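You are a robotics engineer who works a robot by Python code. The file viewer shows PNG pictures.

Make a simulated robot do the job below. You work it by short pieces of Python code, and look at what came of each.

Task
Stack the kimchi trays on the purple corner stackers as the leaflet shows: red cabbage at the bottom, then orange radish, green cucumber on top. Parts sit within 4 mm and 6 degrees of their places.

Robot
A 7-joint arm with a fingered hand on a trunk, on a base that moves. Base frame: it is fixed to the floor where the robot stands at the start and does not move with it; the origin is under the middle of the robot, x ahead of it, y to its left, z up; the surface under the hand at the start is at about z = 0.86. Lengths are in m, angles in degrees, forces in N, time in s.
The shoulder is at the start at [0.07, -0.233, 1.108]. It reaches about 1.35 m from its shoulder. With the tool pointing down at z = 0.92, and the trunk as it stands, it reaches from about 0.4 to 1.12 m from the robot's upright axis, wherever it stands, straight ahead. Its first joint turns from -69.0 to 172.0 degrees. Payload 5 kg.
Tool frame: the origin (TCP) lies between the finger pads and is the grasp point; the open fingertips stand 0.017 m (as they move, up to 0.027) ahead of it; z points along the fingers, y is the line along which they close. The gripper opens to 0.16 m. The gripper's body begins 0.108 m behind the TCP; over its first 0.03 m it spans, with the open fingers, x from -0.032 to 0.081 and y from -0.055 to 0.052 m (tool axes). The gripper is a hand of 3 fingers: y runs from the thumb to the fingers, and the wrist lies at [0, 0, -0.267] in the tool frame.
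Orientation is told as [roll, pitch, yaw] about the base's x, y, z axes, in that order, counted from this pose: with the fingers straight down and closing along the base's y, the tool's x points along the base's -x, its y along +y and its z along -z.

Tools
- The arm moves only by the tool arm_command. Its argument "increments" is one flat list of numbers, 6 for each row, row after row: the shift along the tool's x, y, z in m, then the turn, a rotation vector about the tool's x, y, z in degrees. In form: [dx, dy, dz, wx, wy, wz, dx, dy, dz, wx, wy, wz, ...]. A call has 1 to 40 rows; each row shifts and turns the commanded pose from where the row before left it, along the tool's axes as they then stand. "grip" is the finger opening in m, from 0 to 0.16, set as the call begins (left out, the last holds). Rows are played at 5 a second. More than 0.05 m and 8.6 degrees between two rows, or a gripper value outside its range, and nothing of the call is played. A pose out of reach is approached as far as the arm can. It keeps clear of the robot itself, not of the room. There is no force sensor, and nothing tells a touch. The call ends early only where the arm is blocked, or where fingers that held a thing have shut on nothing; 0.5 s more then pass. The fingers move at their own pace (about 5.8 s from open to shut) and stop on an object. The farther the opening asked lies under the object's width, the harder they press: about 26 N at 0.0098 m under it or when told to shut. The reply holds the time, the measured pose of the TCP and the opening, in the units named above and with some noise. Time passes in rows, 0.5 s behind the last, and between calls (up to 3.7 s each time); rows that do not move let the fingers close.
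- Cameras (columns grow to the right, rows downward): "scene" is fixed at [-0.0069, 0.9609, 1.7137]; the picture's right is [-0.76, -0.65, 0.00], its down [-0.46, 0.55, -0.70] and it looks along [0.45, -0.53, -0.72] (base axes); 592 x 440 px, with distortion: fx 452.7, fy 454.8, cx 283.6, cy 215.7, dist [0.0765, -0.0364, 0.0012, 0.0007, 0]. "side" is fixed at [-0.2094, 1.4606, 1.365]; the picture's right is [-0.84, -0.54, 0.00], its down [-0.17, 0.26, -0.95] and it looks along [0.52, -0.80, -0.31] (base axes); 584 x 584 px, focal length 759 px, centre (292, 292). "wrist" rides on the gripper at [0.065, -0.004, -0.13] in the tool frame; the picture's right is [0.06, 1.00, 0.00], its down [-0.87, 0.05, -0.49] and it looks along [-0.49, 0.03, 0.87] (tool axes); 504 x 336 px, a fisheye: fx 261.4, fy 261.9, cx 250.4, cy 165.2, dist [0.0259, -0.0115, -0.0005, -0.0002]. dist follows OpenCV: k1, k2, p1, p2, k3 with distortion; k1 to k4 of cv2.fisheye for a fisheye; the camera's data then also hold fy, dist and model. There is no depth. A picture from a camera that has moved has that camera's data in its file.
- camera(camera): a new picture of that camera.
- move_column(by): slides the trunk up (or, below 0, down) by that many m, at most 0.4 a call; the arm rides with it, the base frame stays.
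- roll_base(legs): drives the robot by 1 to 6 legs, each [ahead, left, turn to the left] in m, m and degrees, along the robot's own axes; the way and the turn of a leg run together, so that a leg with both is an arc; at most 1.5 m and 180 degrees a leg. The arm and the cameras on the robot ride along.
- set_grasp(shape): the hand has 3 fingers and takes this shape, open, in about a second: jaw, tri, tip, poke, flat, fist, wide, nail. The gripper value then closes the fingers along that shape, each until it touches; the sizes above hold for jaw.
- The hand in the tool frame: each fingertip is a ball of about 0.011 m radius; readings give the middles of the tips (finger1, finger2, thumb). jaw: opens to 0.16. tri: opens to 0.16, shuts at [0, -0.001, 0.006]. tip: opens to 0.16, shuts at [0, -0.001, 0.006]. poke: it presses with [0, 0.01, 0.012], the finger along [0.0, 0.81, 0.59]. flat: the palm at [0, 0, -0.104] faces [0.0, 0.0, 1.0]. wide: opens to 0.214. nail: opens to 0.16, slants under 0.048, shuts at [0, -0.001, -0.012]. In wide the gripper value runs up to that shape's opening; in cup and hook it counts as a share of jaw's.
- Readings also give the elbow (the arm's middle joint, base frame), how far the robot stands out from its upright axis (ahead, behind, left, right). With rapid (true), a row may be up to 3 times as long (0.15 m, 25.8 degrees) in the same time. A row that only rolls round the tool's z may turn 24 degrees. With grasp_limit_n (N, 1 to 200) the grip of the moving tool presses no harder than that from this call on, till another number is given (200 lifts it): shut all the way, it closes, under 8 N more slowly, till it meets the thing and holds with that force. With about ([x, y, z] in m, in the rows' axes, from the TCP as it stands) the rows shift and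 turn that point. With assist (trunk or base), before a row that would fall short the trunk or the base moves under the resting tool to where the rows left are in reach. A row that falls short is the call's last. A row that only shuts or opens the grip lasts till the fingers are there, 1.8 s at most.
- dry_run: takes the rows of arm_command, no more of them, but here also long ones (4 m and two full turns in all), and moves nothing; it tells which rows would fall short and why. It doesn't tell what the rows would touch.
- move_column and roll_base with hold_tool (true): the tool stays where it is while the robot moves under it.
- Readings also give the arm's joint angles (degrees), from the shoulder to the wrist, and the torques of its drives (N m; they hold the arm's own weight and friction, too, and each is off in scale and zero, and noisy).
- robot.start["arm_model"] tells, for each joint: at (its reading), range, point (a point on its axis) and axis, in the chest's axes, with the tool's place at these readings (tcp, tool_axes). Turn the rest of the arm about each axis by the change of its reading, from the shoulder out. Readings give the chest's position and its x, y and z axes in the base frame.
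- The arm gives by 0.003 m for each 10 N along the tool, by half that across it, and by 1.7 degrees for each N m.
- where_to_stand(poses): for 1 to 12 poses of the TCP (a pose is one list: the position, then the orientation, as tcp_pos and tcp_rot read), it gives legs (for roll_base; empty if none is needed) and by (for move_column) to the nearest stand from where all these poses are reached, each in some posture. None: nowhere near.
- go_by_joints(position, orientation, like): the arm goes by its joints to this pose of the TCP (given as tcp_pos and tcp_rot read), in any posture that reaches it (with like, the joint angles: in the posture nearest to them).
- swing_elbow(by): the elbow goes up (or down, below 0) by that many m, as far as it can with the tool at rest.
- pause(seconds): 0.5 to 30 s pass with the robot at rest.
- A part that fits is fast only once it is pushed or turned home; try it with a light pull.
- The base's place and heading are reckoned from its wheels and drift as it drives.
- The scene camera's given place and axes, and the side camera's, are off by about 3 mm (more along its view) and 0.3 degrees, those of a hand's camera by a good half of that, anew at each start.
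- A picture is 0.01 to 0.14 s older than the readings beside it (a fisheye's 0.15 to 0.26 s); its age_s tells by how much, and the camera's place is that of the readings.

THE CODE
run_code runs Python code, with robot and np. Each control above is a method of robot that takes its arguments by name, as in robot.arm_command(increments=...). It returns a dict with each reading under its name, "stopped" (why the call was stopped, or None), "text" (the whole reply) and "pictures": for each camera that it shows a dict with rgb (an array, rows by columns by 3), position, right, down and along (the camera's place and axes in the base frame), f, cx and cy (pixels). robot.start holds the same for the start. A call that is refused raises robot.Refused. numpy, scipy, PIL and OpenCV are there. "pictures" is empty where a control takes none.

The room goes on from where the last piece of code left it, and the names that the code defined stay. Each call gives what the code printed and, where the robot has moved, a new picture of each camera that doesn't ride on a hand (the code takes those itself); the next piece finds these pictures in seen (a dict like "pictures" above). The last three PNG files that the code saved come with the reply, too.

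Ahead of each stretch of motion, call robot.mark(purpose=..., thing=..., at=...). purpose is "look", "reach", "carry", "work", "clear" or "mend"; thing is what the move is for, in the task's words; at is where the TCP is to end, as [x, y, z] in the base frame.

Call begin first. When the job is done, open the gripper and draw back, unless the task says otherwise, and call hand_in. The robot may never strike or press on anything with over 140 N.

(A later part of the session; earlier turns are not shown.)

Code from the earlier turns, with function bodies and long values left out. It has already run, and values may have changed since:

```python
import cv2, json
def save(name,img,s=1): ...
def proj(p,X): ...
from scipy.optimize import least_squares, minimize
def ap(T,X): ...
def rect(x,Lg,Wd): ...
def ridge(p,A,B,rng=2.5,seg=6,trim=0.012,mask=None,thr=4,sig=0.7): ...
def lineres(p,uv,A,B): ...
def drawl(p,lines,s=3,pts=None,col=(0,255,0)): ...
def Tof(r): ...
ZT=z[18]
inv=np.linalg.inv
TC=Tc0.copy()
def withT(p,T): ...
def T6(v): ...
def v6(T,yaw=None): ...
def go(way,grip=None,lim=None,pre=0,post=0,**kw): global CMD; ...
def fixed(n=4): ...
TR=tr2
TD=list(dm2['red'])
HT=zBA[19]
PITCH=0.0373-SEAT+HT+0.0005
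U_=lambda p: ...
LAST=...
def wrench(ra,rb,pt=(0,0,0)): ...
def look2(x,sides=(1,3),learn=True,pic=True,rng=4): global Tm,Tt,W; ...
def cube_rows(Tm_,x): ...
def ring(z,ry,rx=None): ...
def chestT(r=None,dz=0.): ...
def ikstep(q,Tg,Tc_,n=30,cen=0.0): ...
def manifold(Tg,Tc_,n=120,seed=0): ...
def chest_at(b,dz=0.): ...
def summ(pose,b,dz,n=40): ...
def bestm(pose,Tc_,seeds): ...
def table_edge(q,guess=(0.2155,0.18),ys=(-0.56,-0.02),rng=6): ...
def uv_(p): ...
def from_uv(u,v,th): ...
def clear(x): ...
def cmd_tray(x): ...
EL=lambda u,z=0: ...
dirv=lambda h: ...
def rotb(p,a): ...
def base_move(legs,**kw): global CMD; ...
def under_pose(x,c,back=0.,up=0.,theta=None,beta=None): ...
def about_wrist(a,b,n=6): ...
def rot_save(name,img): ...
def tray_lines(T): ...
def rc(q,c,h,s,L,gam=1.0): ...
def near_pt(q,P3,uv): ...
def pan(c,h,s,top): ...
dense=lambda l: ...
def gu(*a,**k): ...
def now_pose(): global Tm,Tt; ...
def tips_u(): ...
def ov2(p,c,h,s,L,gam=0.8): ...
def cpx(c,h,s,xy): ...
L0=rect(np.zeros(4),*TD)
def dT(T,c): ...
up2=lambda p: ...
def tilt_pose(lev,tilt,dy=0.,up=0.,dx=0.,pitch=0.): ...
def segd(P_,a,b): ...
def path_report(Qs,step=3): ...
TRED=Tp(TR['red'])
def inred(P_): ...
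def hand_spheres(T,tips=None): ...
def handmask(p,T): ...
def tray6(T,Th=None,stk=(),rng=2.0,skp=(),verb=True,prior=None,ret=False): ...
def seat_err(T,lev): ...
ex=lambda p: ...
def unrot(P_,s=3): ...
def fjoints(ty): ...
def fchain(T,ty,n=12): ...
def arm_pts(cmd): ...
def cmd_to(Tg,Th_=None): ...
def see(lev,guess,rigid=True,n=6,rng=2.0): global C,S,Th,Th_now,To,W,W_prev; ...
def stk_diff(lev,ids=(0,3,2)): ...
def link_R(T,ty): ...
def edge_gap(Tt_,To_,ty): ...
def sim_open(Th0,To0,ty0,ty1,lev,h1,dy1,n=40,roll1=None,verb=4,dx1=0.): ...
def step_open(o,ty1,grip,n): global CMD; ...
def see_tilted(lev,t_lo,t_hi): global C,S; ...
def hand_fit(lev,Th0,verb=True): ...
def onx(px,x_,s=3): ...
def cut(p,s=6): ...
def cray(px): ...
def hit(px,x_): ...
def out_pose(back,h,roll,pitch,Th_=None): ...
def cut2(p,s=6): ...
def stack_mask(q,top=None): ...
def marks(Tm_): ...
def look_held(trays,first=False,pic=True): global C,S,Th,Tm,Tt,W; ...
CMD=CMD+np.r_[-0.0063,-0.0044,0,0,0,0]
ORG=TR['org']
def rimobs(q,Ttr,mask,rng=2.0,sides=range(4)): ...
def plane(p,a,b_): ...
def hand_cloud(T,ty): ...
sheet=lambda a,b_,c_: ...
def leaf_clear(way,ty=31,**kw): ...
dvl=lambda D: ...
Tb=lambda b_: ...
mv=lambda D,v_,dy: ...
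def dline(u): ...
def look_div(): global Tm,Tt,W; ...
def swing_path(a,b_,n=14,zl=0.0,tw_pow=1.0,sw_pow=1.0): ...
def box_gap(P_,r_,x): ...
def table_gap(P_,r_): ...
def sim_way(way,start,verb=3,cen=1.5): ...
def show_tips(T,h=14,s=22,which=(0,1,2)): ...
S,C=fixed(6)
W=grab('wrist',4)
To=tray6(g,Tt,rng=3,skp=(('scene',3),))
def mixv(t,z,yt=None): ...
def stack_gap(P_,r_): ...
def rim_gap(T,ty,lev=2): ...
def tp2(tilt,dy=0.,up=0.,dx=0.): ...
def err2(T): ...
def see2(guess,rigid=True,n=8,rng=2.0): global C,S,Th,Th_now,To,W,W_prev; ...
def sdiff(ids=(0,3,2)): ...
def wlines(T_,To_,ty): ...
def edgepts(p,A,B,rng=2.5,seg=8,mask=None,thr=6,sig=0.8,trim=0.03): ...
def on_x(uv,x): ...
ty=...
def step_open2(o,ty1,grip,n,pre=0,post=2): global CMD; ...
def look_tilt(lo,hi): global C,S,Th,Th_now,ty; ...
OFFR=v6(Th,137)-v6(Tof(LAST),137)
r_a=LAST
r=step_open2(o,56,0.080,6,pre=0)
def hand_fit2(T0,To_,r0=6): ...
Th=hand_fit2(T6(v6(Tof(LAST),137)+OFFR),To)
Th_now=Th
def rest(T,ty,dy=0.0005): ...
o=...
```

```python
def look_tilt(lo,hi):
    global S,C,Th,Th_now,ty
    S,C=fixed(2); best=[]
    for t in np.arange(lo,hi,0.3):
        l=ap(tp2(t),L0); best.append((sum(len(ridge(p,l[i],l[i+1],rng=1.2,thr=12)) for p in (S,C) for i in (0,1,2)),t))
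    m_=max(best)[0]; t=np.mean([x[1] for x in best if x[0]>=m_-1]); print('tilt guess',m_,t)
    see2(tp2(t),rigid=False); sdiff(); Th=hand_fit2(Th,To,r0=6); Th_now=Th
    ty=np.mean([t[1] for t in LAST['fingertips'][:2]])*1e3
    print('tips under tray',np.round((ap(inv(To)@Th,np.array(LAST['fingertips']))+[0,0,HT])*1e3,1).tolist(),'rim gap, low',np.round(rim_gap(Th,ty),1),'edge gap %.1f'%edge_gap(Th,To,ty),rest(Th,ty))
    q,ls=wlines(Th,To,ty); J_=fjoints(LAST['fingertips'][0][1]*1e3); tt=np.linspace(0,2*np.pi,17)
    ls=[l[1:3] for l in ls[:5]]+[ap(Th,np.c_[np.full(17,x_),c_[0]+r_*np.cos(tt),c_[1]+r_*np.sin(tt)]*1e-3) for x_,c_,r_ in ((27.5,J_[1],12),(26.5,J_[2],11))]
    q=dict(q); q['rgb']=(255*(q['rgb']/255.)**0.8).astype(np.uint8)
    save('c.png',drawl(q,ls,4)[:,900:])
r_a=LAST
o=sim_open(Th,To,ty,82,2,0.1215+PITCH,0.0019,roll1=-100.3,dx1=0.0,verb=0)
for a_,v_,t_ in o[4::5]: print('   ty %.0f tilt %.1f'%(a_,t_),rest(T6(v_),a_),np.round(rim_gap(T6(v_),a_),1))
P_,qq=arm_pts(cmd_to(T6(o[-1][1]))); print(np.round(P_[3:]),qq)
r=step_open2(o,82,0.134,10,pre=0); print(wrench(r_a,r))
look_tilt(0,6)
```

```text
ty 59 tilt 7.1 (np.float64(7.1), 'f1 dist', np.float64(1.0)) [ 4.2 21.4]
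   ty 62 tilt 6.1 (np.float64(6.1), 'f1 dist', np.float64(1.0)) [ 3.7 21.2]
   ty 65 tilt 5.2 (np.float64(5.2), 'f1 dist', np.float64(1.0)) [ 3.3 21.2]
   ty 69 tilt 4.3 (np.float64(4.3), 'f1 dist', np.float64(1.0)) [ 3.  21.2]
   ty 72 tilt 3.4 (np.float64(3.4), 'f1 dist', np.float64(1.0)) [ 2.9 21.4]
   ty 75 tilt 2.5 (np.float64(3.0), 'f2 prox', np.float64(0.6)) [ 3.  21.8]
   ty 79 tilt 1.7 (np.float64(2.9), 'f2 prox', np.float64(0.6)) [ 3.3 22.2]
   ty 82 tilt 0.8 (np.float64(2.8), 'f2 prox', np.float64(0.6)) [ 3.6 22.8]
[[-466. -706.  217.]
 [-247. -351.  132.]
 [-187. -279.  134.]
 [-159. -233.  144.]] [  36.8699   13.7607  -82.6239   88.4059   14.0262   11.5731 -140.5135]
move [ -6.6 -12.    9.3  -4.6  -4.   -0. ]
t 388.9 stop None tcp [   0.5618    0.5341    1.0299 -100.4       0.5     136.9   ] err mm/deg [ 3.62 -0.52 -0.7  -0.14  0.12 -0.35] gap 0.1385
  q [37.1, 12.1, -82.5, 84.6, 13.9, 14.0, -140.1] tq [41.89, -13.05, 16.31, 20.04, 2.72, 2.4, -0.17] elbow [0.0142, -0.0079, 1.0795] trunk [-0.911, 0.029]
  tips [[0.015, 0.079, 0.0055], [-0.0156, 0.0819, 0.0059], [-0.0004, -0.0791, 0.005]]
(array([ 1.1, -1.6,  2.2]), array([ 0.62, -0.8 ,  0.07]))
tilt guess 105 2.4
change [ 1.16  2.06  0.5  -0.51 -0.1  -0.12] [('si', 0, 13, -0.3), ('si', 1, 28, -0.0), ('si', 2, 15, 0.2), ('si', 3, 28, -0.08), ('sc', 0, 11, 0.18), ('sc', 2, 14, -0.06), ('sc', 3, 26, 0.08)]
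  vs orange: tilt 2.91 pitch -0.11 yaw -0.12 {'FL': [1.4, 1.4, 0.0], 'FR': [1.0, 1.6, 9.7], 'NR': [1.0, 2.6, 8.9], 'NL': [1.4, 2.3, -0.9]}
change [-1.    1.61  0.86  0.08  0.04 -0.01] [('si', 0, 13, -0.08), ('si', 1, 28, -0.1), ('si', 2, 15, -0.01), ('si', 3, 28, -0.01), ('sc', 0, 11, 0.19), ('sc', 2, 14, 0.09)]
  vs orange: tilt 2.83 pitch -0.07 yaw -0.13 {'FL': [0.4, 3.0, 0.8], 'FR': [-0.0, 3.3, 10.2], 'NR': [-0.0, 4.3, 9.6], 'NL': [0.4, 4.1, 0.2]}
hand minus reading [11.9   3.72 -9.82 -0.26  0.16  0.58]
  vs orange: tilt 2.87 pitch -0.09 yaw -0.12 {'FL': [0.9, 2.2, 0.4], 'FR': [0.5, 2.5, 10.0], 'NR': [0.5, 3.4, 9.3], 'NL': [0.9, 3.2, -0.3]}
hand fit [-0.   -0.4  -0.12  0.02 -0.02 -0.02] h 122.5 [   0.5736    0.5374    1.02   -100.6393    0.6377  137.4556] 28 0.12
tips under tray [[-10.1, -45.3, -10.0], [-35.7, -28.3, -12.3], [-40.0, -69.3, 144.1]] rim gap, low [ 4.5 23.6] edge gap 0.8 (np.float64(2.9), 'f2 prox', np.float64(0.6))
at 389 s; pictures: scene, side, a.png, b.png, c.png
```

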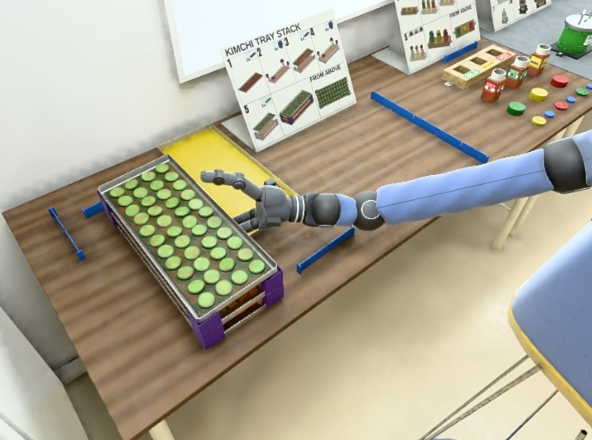

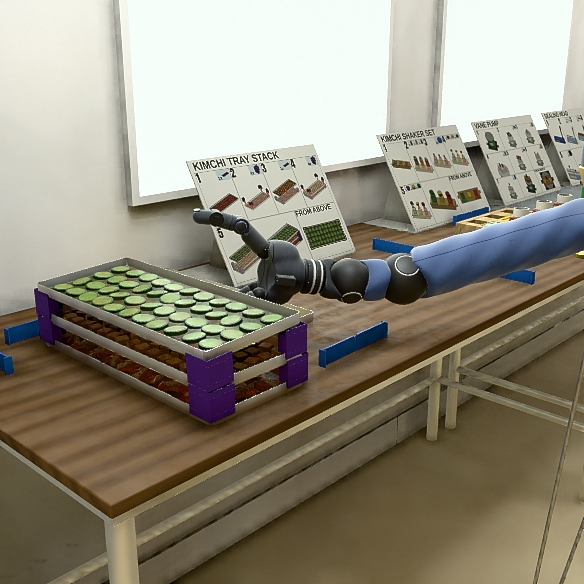

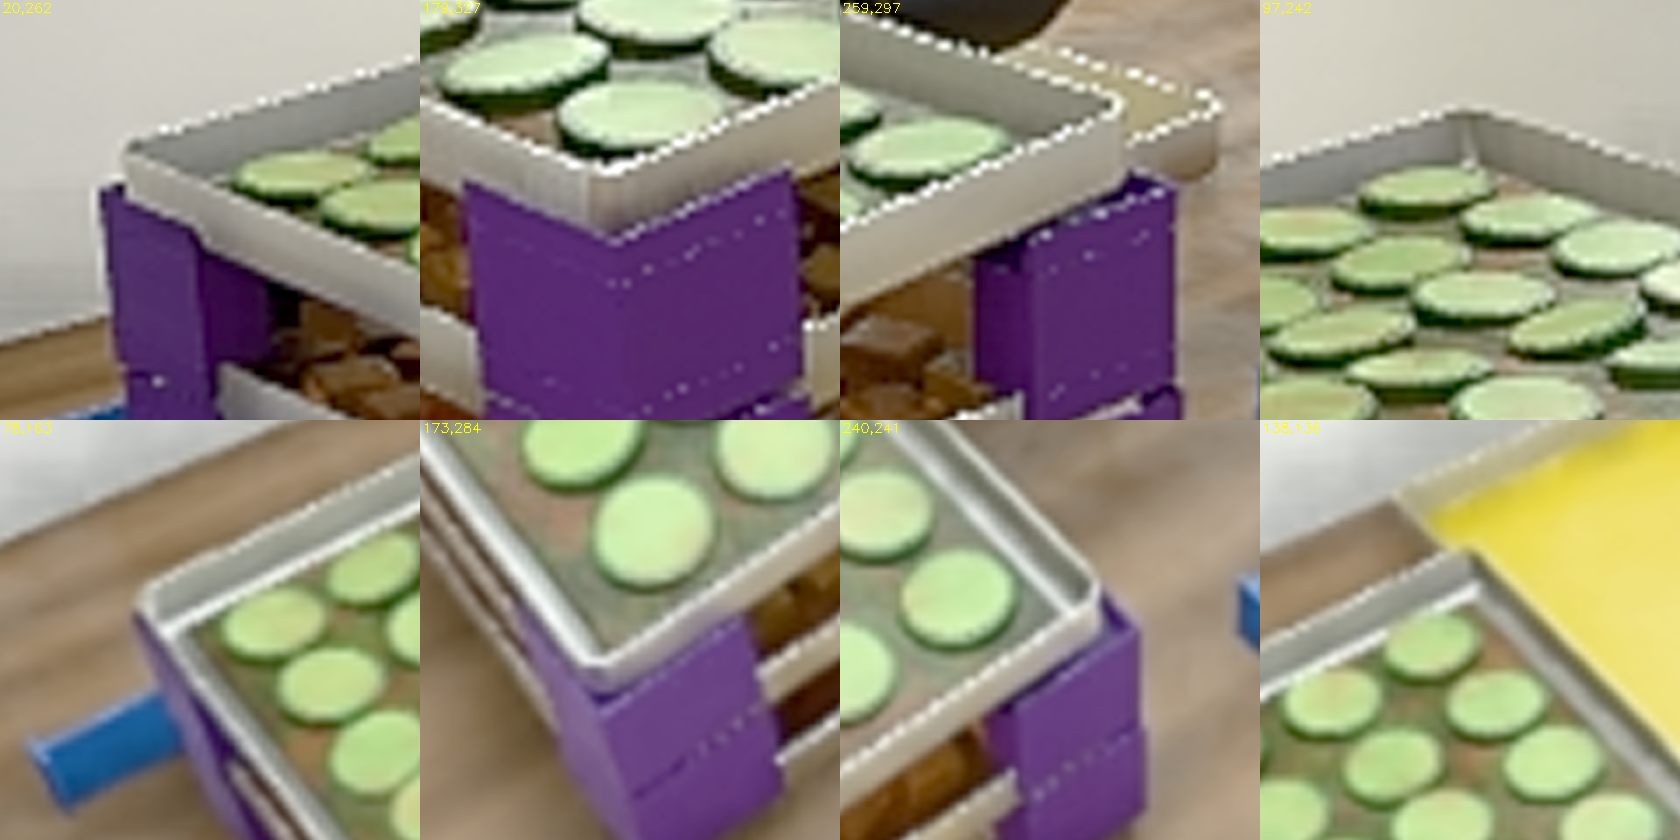

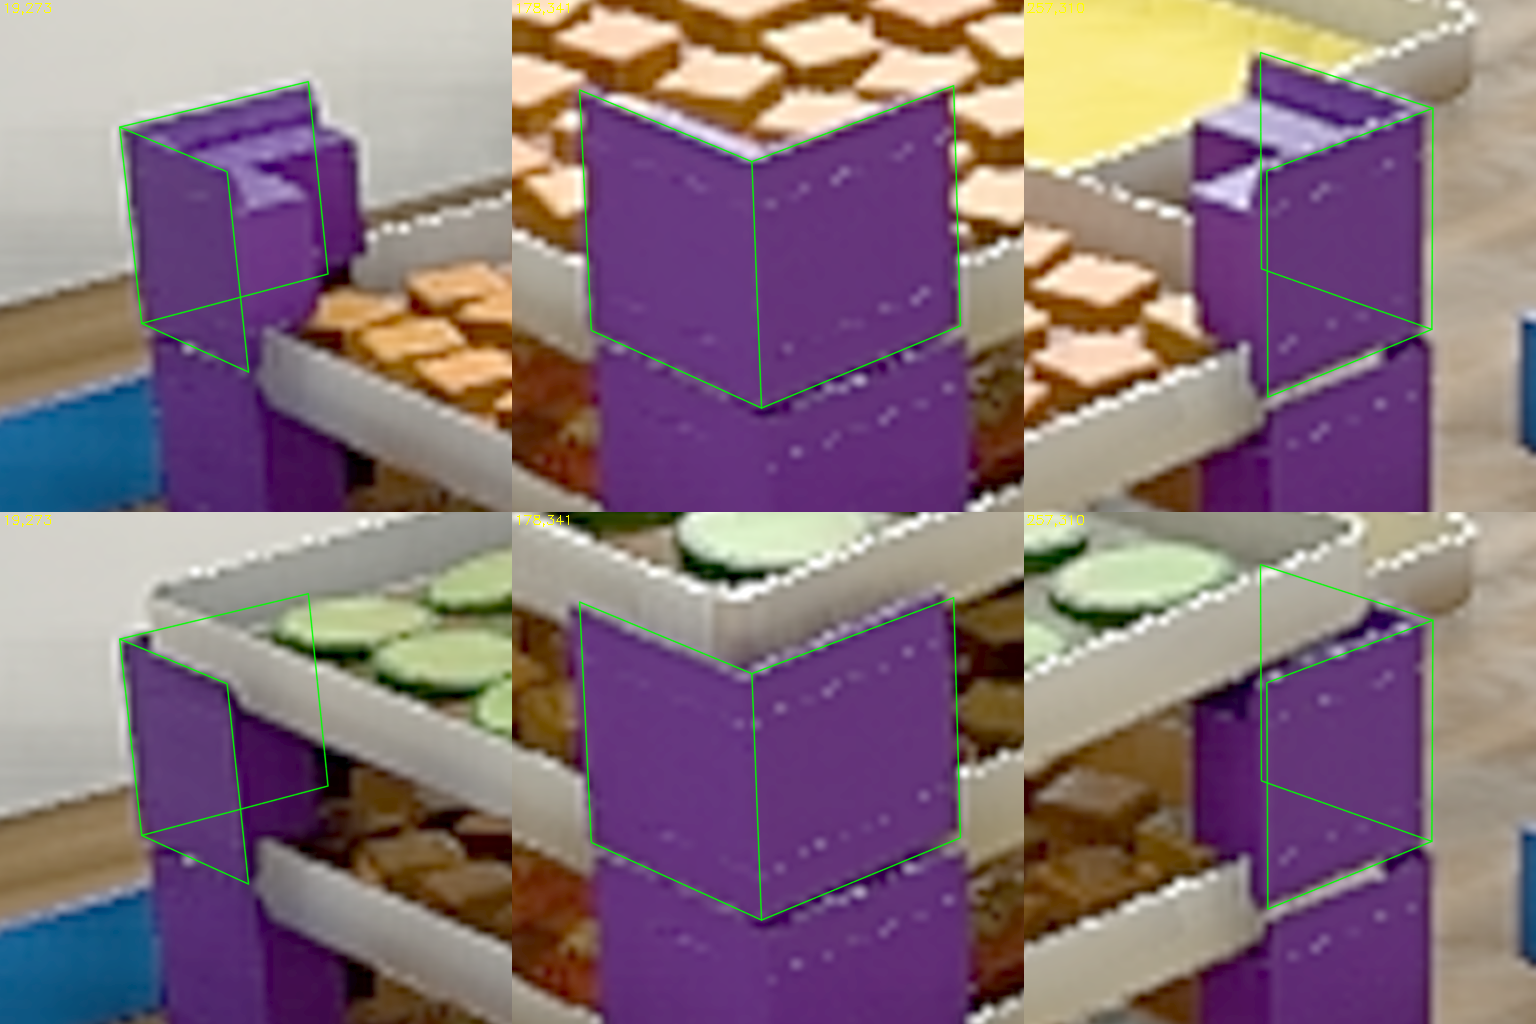

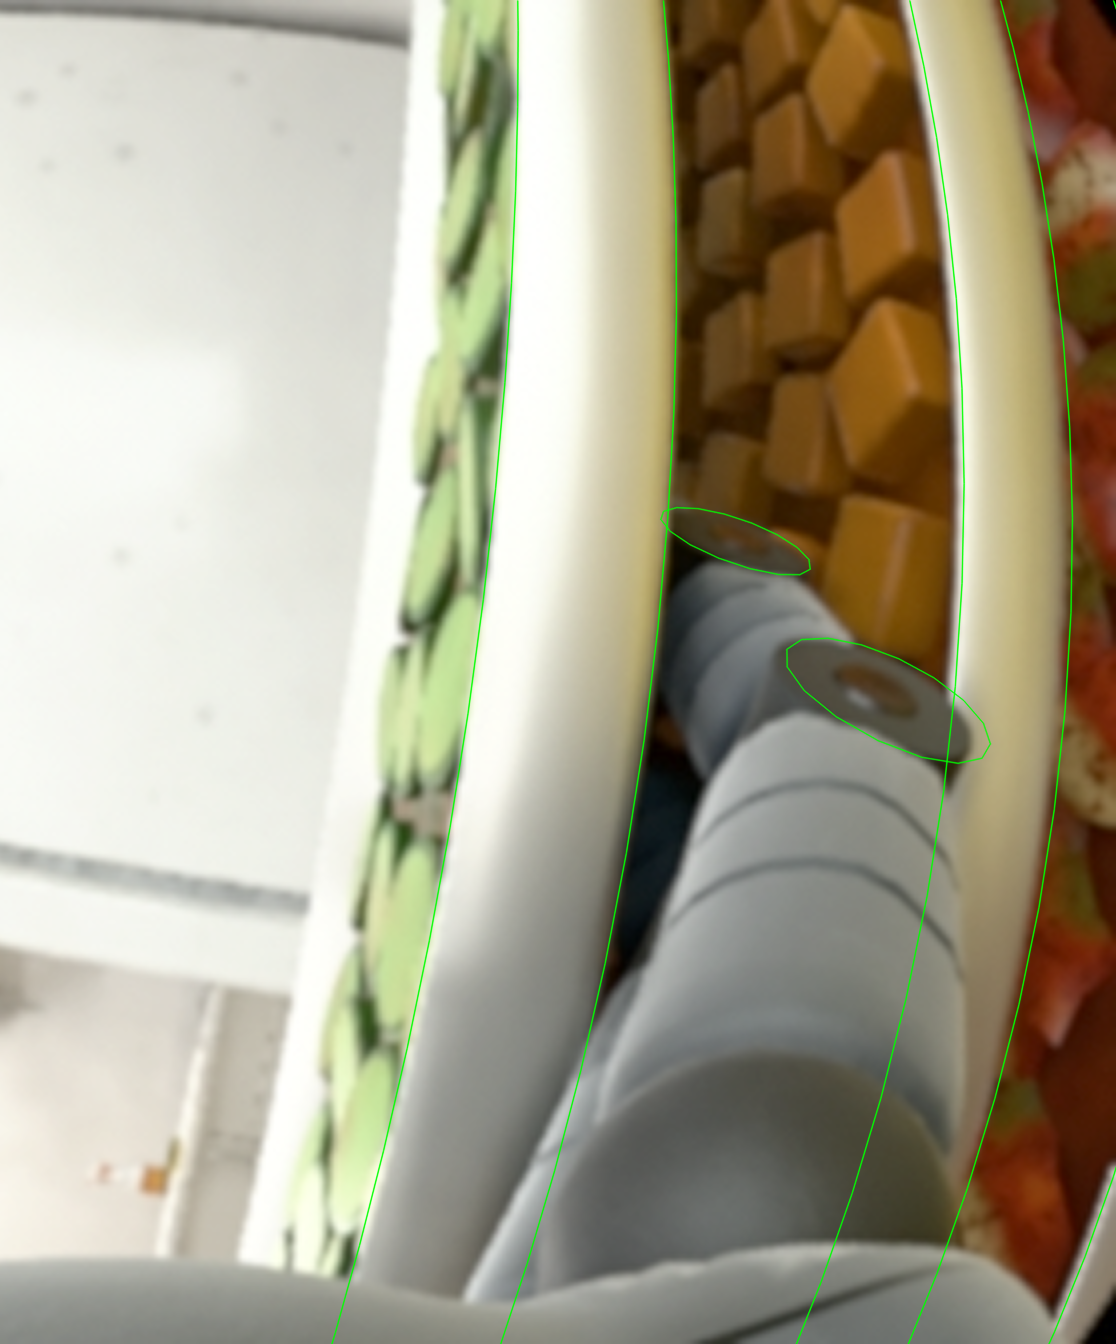

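```python
FK_=np.array([[55.5,-50],[63.8,-55],[73.3,-60],[77,-60.5]]); FD_=np.array([[41,-9.],[55,-12],[75.6,-17],[87.8,-19]])
r_a=LAST
v=CMD+np.r_[TRED[:3,:3]@[-0.0008,-0.0028,-0.0008],-0.4,-0.2,0]
r=go([v],vmax=0.0015,wmax=0.5,acc=0.001,post=1); print(wrench(r_a,r))
look_tilt(0,6)
```

```text
5 rows t 390.4 stop None tcp [   0.561     0.5326    1.0286 -100.8       0.      136.9   ] err mm/deg [ 4.12  0.58 -1.2  -0.14 -0.18 -0.35] gap 0.1397
  q [36.9, 12.2, -82.3, 84.5, 14.1, 14.7, -139.8] tq [42.49, -12.07, 16.64, 20.23, 3.17, 2.52, -0.19] elbow [0.0127, -0.009, 1.0788] trunk [-0.911, 0.029]
  tips [[0.015, 0.079, 0.0055], [-0.0147, 0.083, 0.006], [-0.0004, -0.0791, 0.005]]
(array([ 1.3,  1.5, -0.7]), array([-0.05,  0.03,  0.19]))
tilt guess 104 1.65
change [ 1.08  1.86  0.4  -0.42 -0.09 -0.06] [('si', 0, 13, -0.3), ('si', 1, 28, 0.0), ('si', 2, 15, 0.2), ('si', 3, 28, -0.13), ('sc', 0, 11, 0.26), ('sc', 2, 14, -0.1), ('sc', 3, 26, 0.09)]
  vs orange: tilt 2.07 pitch -0.09 yaw -0.06 {'FL': [1.2, 1.5, 0.0], 'FR': [1.0, 1.6, 6.9], 'NR': [1.0, 2.1, 6.2], 'NL': [1.2, 1.9, -0.7]}
change [-1.05  1.75  0.91  0.08  0.03 -0.01] [('si', 0, 13, -0.08), ('si', 1, 28, -0.07), ('si', 2, 15, -0.1), ('si', 3, 28, -0.01), ('sc', 0, 11, 0.18), ('sc', 2, 14, 0.07)]
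  vs orange: tilt 1.99 pitch -0.06 yaw -0.07 {'FL': [0.2, 3.3, 0.9], 'FR': [-0.1, 3.4, 7.5], 'NR': [-0.1, 3.9, 7.0], 'NL': [0.2, 3.8, 0.4]}
hand minus reading [11.9   3.72 -9.82 -0.26  0.16  0.58]
  vs orange: tilt 2.03 pitch -0.08 yaw -0.06 {'FL': [0.7, 2.4, 0.4], 'FR': [0.5, 2.5, 7.2], 'NR': [0.5, 3.0, 6.6], 'NL': [0.7, 2.9, -0.2]}
hand fit [-0.   -0.67 -0.22  0.02 -0.   -0.01] h 121.1 [   0.5728    0.5357    1.0186 -101.0437    0.1532  137.4684] 27 0.08
tips under tray [[-10.8, -46.3, -9.5], [-35.5, -29.5, -12.8], [-40.3, -69.7, 144.8]] rim gap, low [ 3.4 22.7] edge gap 0.2 (np.float64(2.3), 'f2 prox', np.float64(0.6))
at 390 s; pictures: scene, side, a.png, b.png, c.png
```

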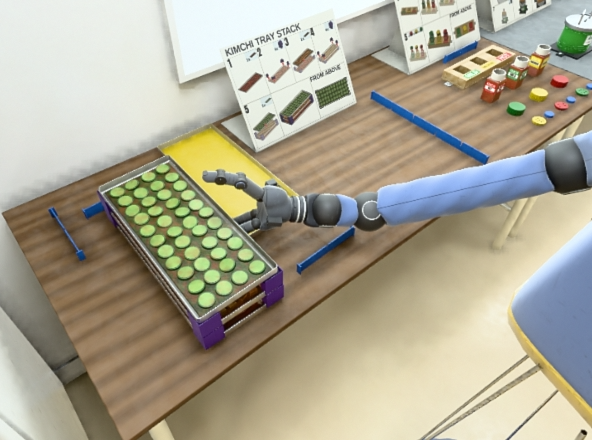

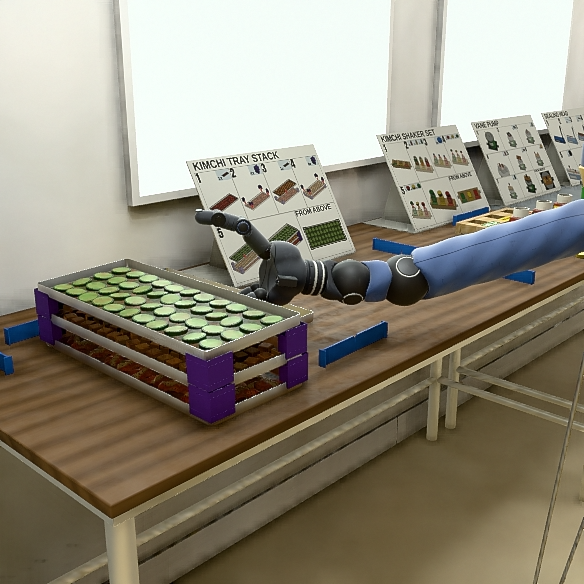

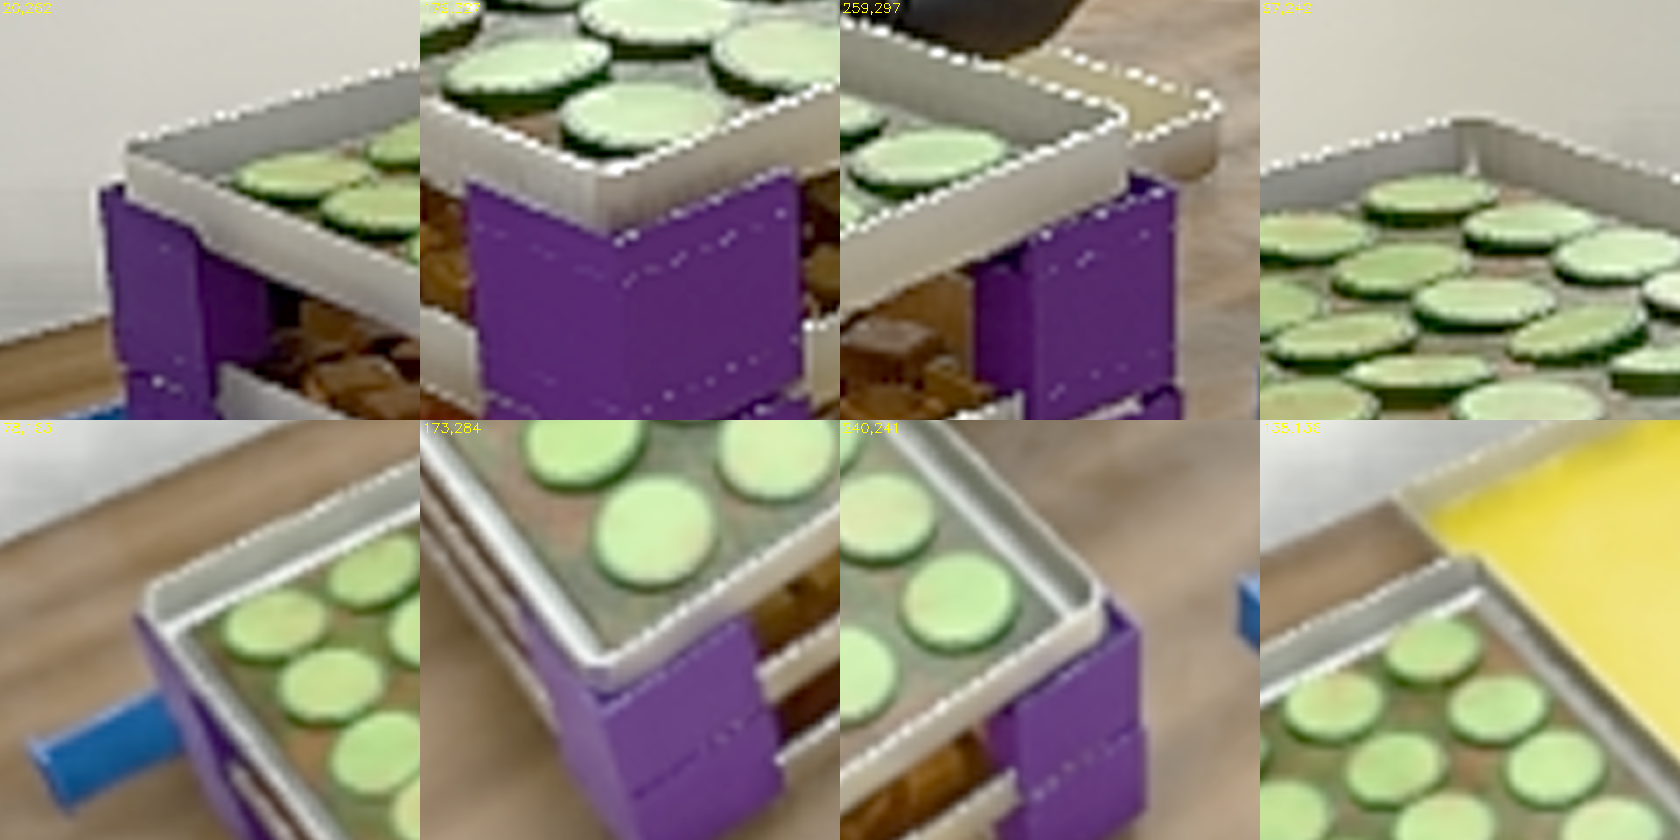

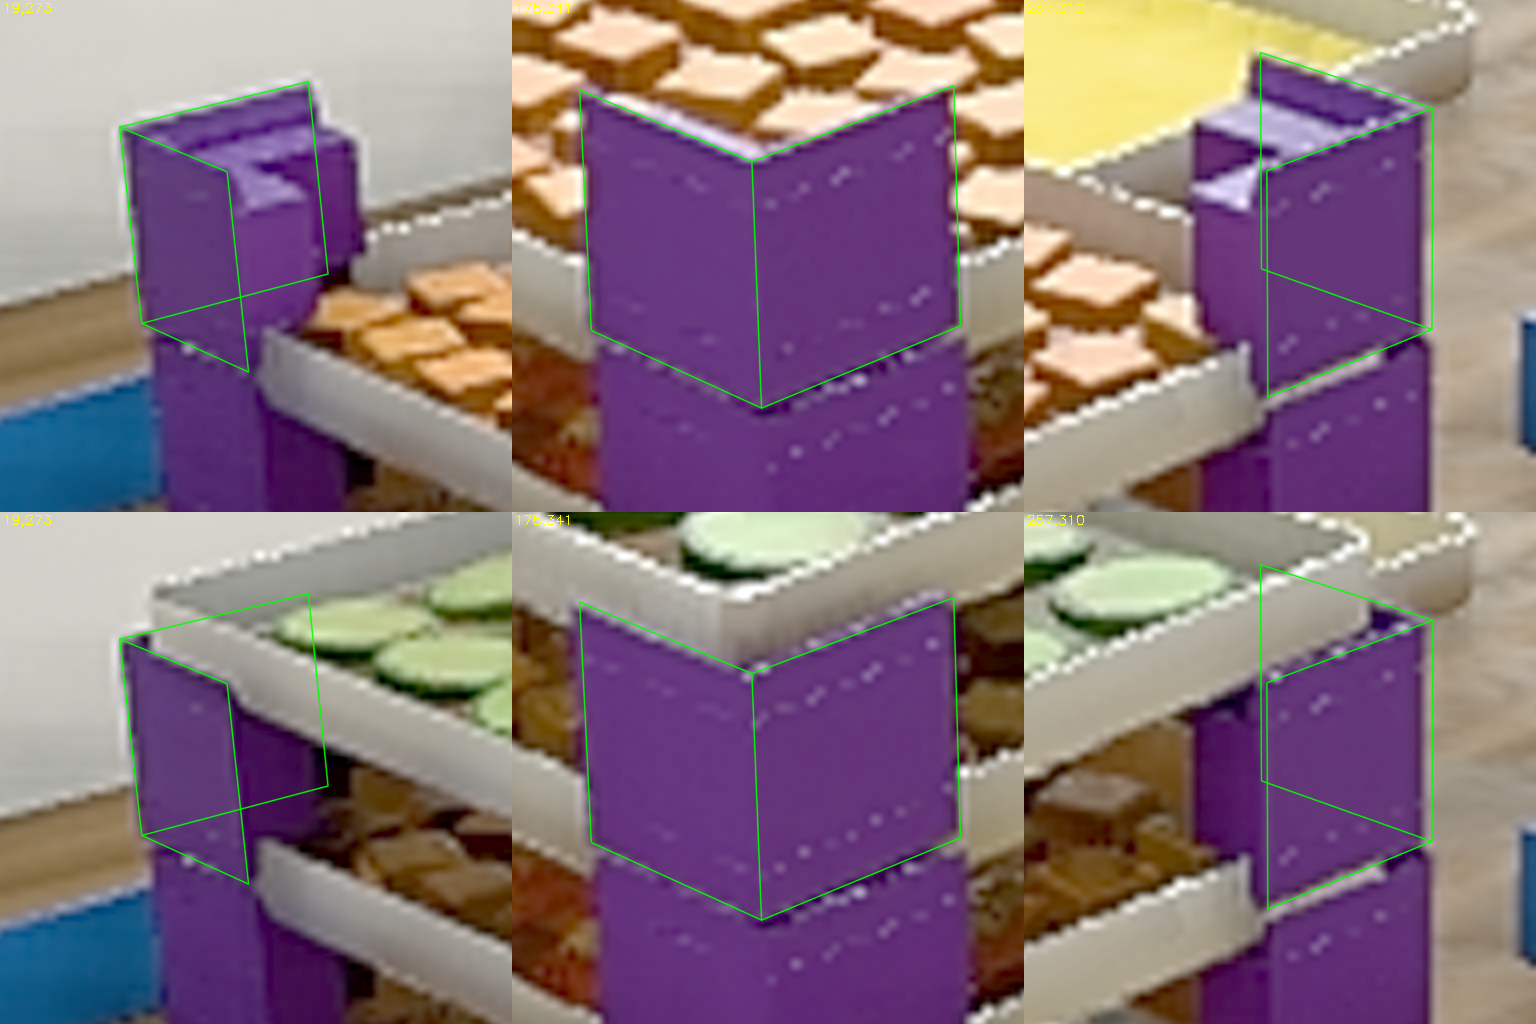

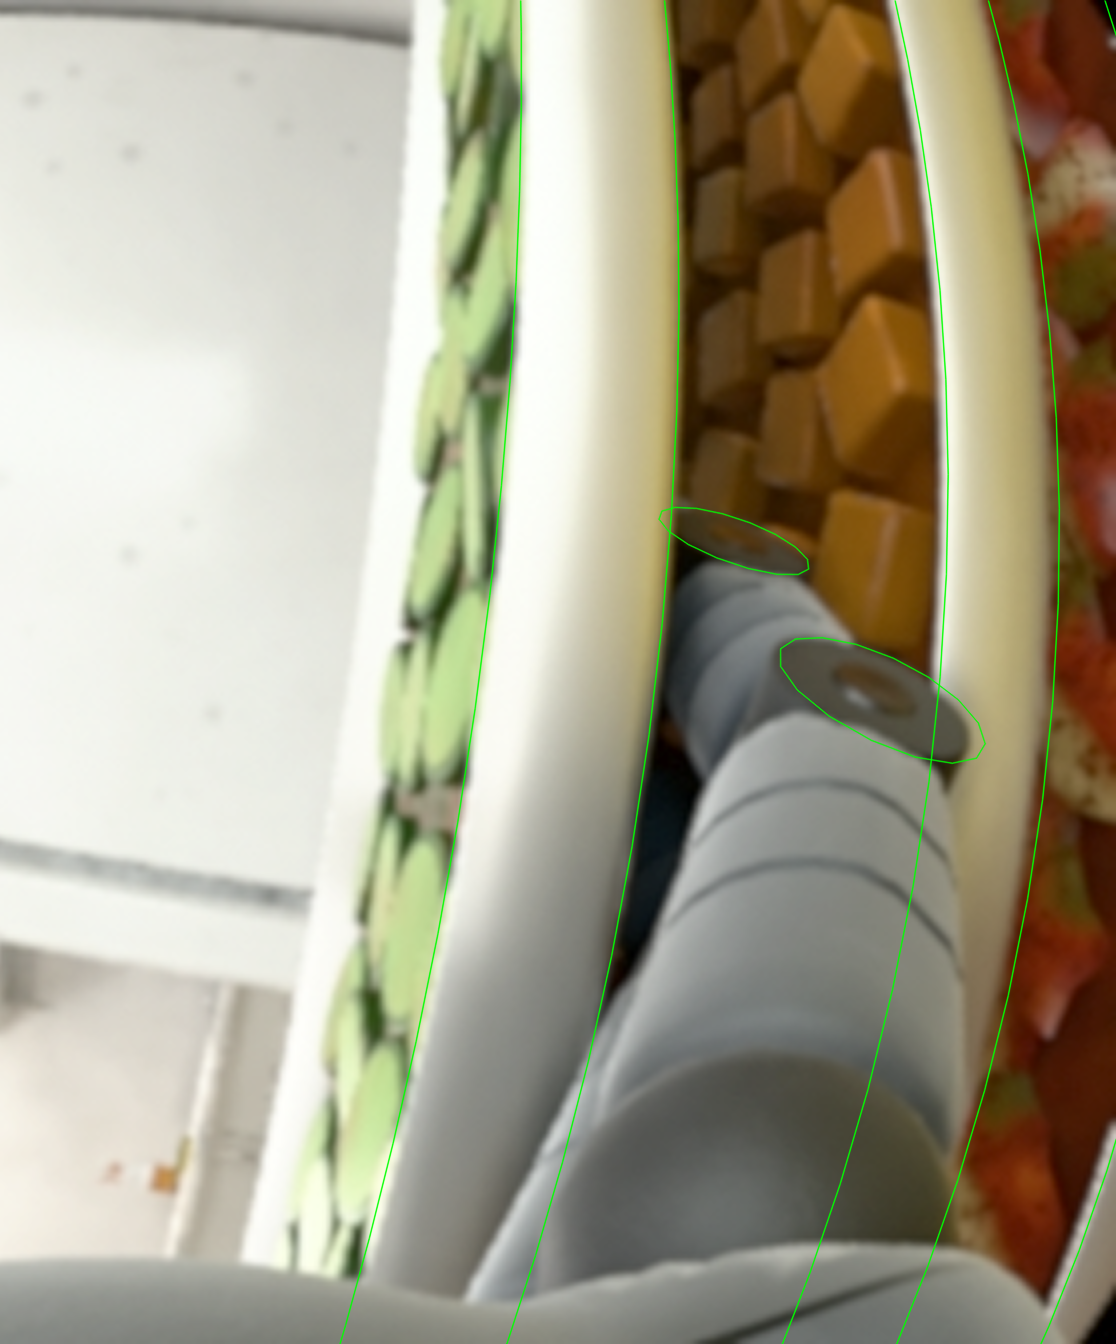

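```python
r_a=LAST
v=CMD+np.r_[TRED[:3,:3]@[-0.0012,-0.0042,0.0002],0,0,0]
r=go([v],vmax=0.0015,wmax=0.5,acc=0.001,post=1); print(wrench(r_a,r))
look_tilt(0,5)
```

```text
6 rows t 392.1 stop None tcp [   0.5594    0.5276    1.0289 -100.8      -0.1     137.    ] err mm/deg [ 4.48 -0.52 -1.1  -0.14 -0.28 -0.25] gap 0.1385
  q [36.8, 12.6, -82.2, 84.9, 14.1, 14.6, -139.6] tq [43.22, -10.72, 17.04, 19.69, 3.46, 2.52, -0.27] elbow [0.0084, -0.0115, 1.0779] trunk [-0.911, 0.029]
  tips [[0.0154, 0.0783, 0.0066], [-0.0147, 0.083, 0.006], [-0.0004, -0.0791, 0.005]]
(array([-0. ,  1.6,  0.1]), array([ 0.  ,  0.15, -0.14]))
tilt guess 104 1.95
change [ 0.04 -0.6  -0.27 -0.04 -0.08 -0.25] [('si', 0, 13, -0.21), ('si', 1, 28, 0.04), ('si', 2, 15, 0.2), ('si', 3, 28, -0.19), ('sc', 0, 11, 0.26), ('sc', 2, 14, -0.1), ('sc', 3, 26, 0.09)]
  vs orange: tilt 1.99 pitch -0.09 yaw -0.24 {'FL': [0.5, -1.6, 0.0], 'FR': [-0.4, -1.5, 6.7], 'NR': [-0.3, 0.5, 6.0], 'NL': [0.5, 0.4, -0.7]}
change [-1.02  1.65  0.84  0.06  0.04 -0.02] [('si', 0, 13, -0.1), ('si', 1, 28, 0.0), ('si', 2, 15, -0.1), ('si', 3, 28, -0.05), ('sc', 0, 11, 0.17), ('sc', 2, 14, 0.11)]
  vs orange: tilt 1.93 pitch -0.05 yaw -0.26 {'FL': [-0.5, 0.0, 0.8], 'FR': [-1.4, 0.1, 7.2], 'NR': [-1.4, 2.3, 6.8], 'NL': [-0.5, 2.1, 0.4]}
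hand minus reading [11.9   3.72 -9.82 -0.26  0.16  0.58]
  vs orange: tilt 1.96 pitch -0.07 yaw -0.25 {'FL': [-0.0, -0.8, 0.4], 'FR': [-0.9, -0.7, 7.0], 'NR': [-0.9, 1.4, 6.4], 'NL': [-0.0, 1.3, -0.1]}
hand fit [ 0.    0.12  0.04  0.01 -0.01 -0.01] h 121.7 [   0.5713    0.5314    1.0191 -101.0534    0.0412  137.5649] 27 0.13
tips under tray [[-9.6, -47.7, -7.9], [-35.1, -31.6, -12.1], [-39.5, -71.8, 145.5]] rim gap, low [ 4.2 23.3] edge gap 0.7 (np.float64(1.6), 'f2 prox', np.float64(0.7))
at 392 s; pictures: scene, side, a.png, b.png, c.png
```

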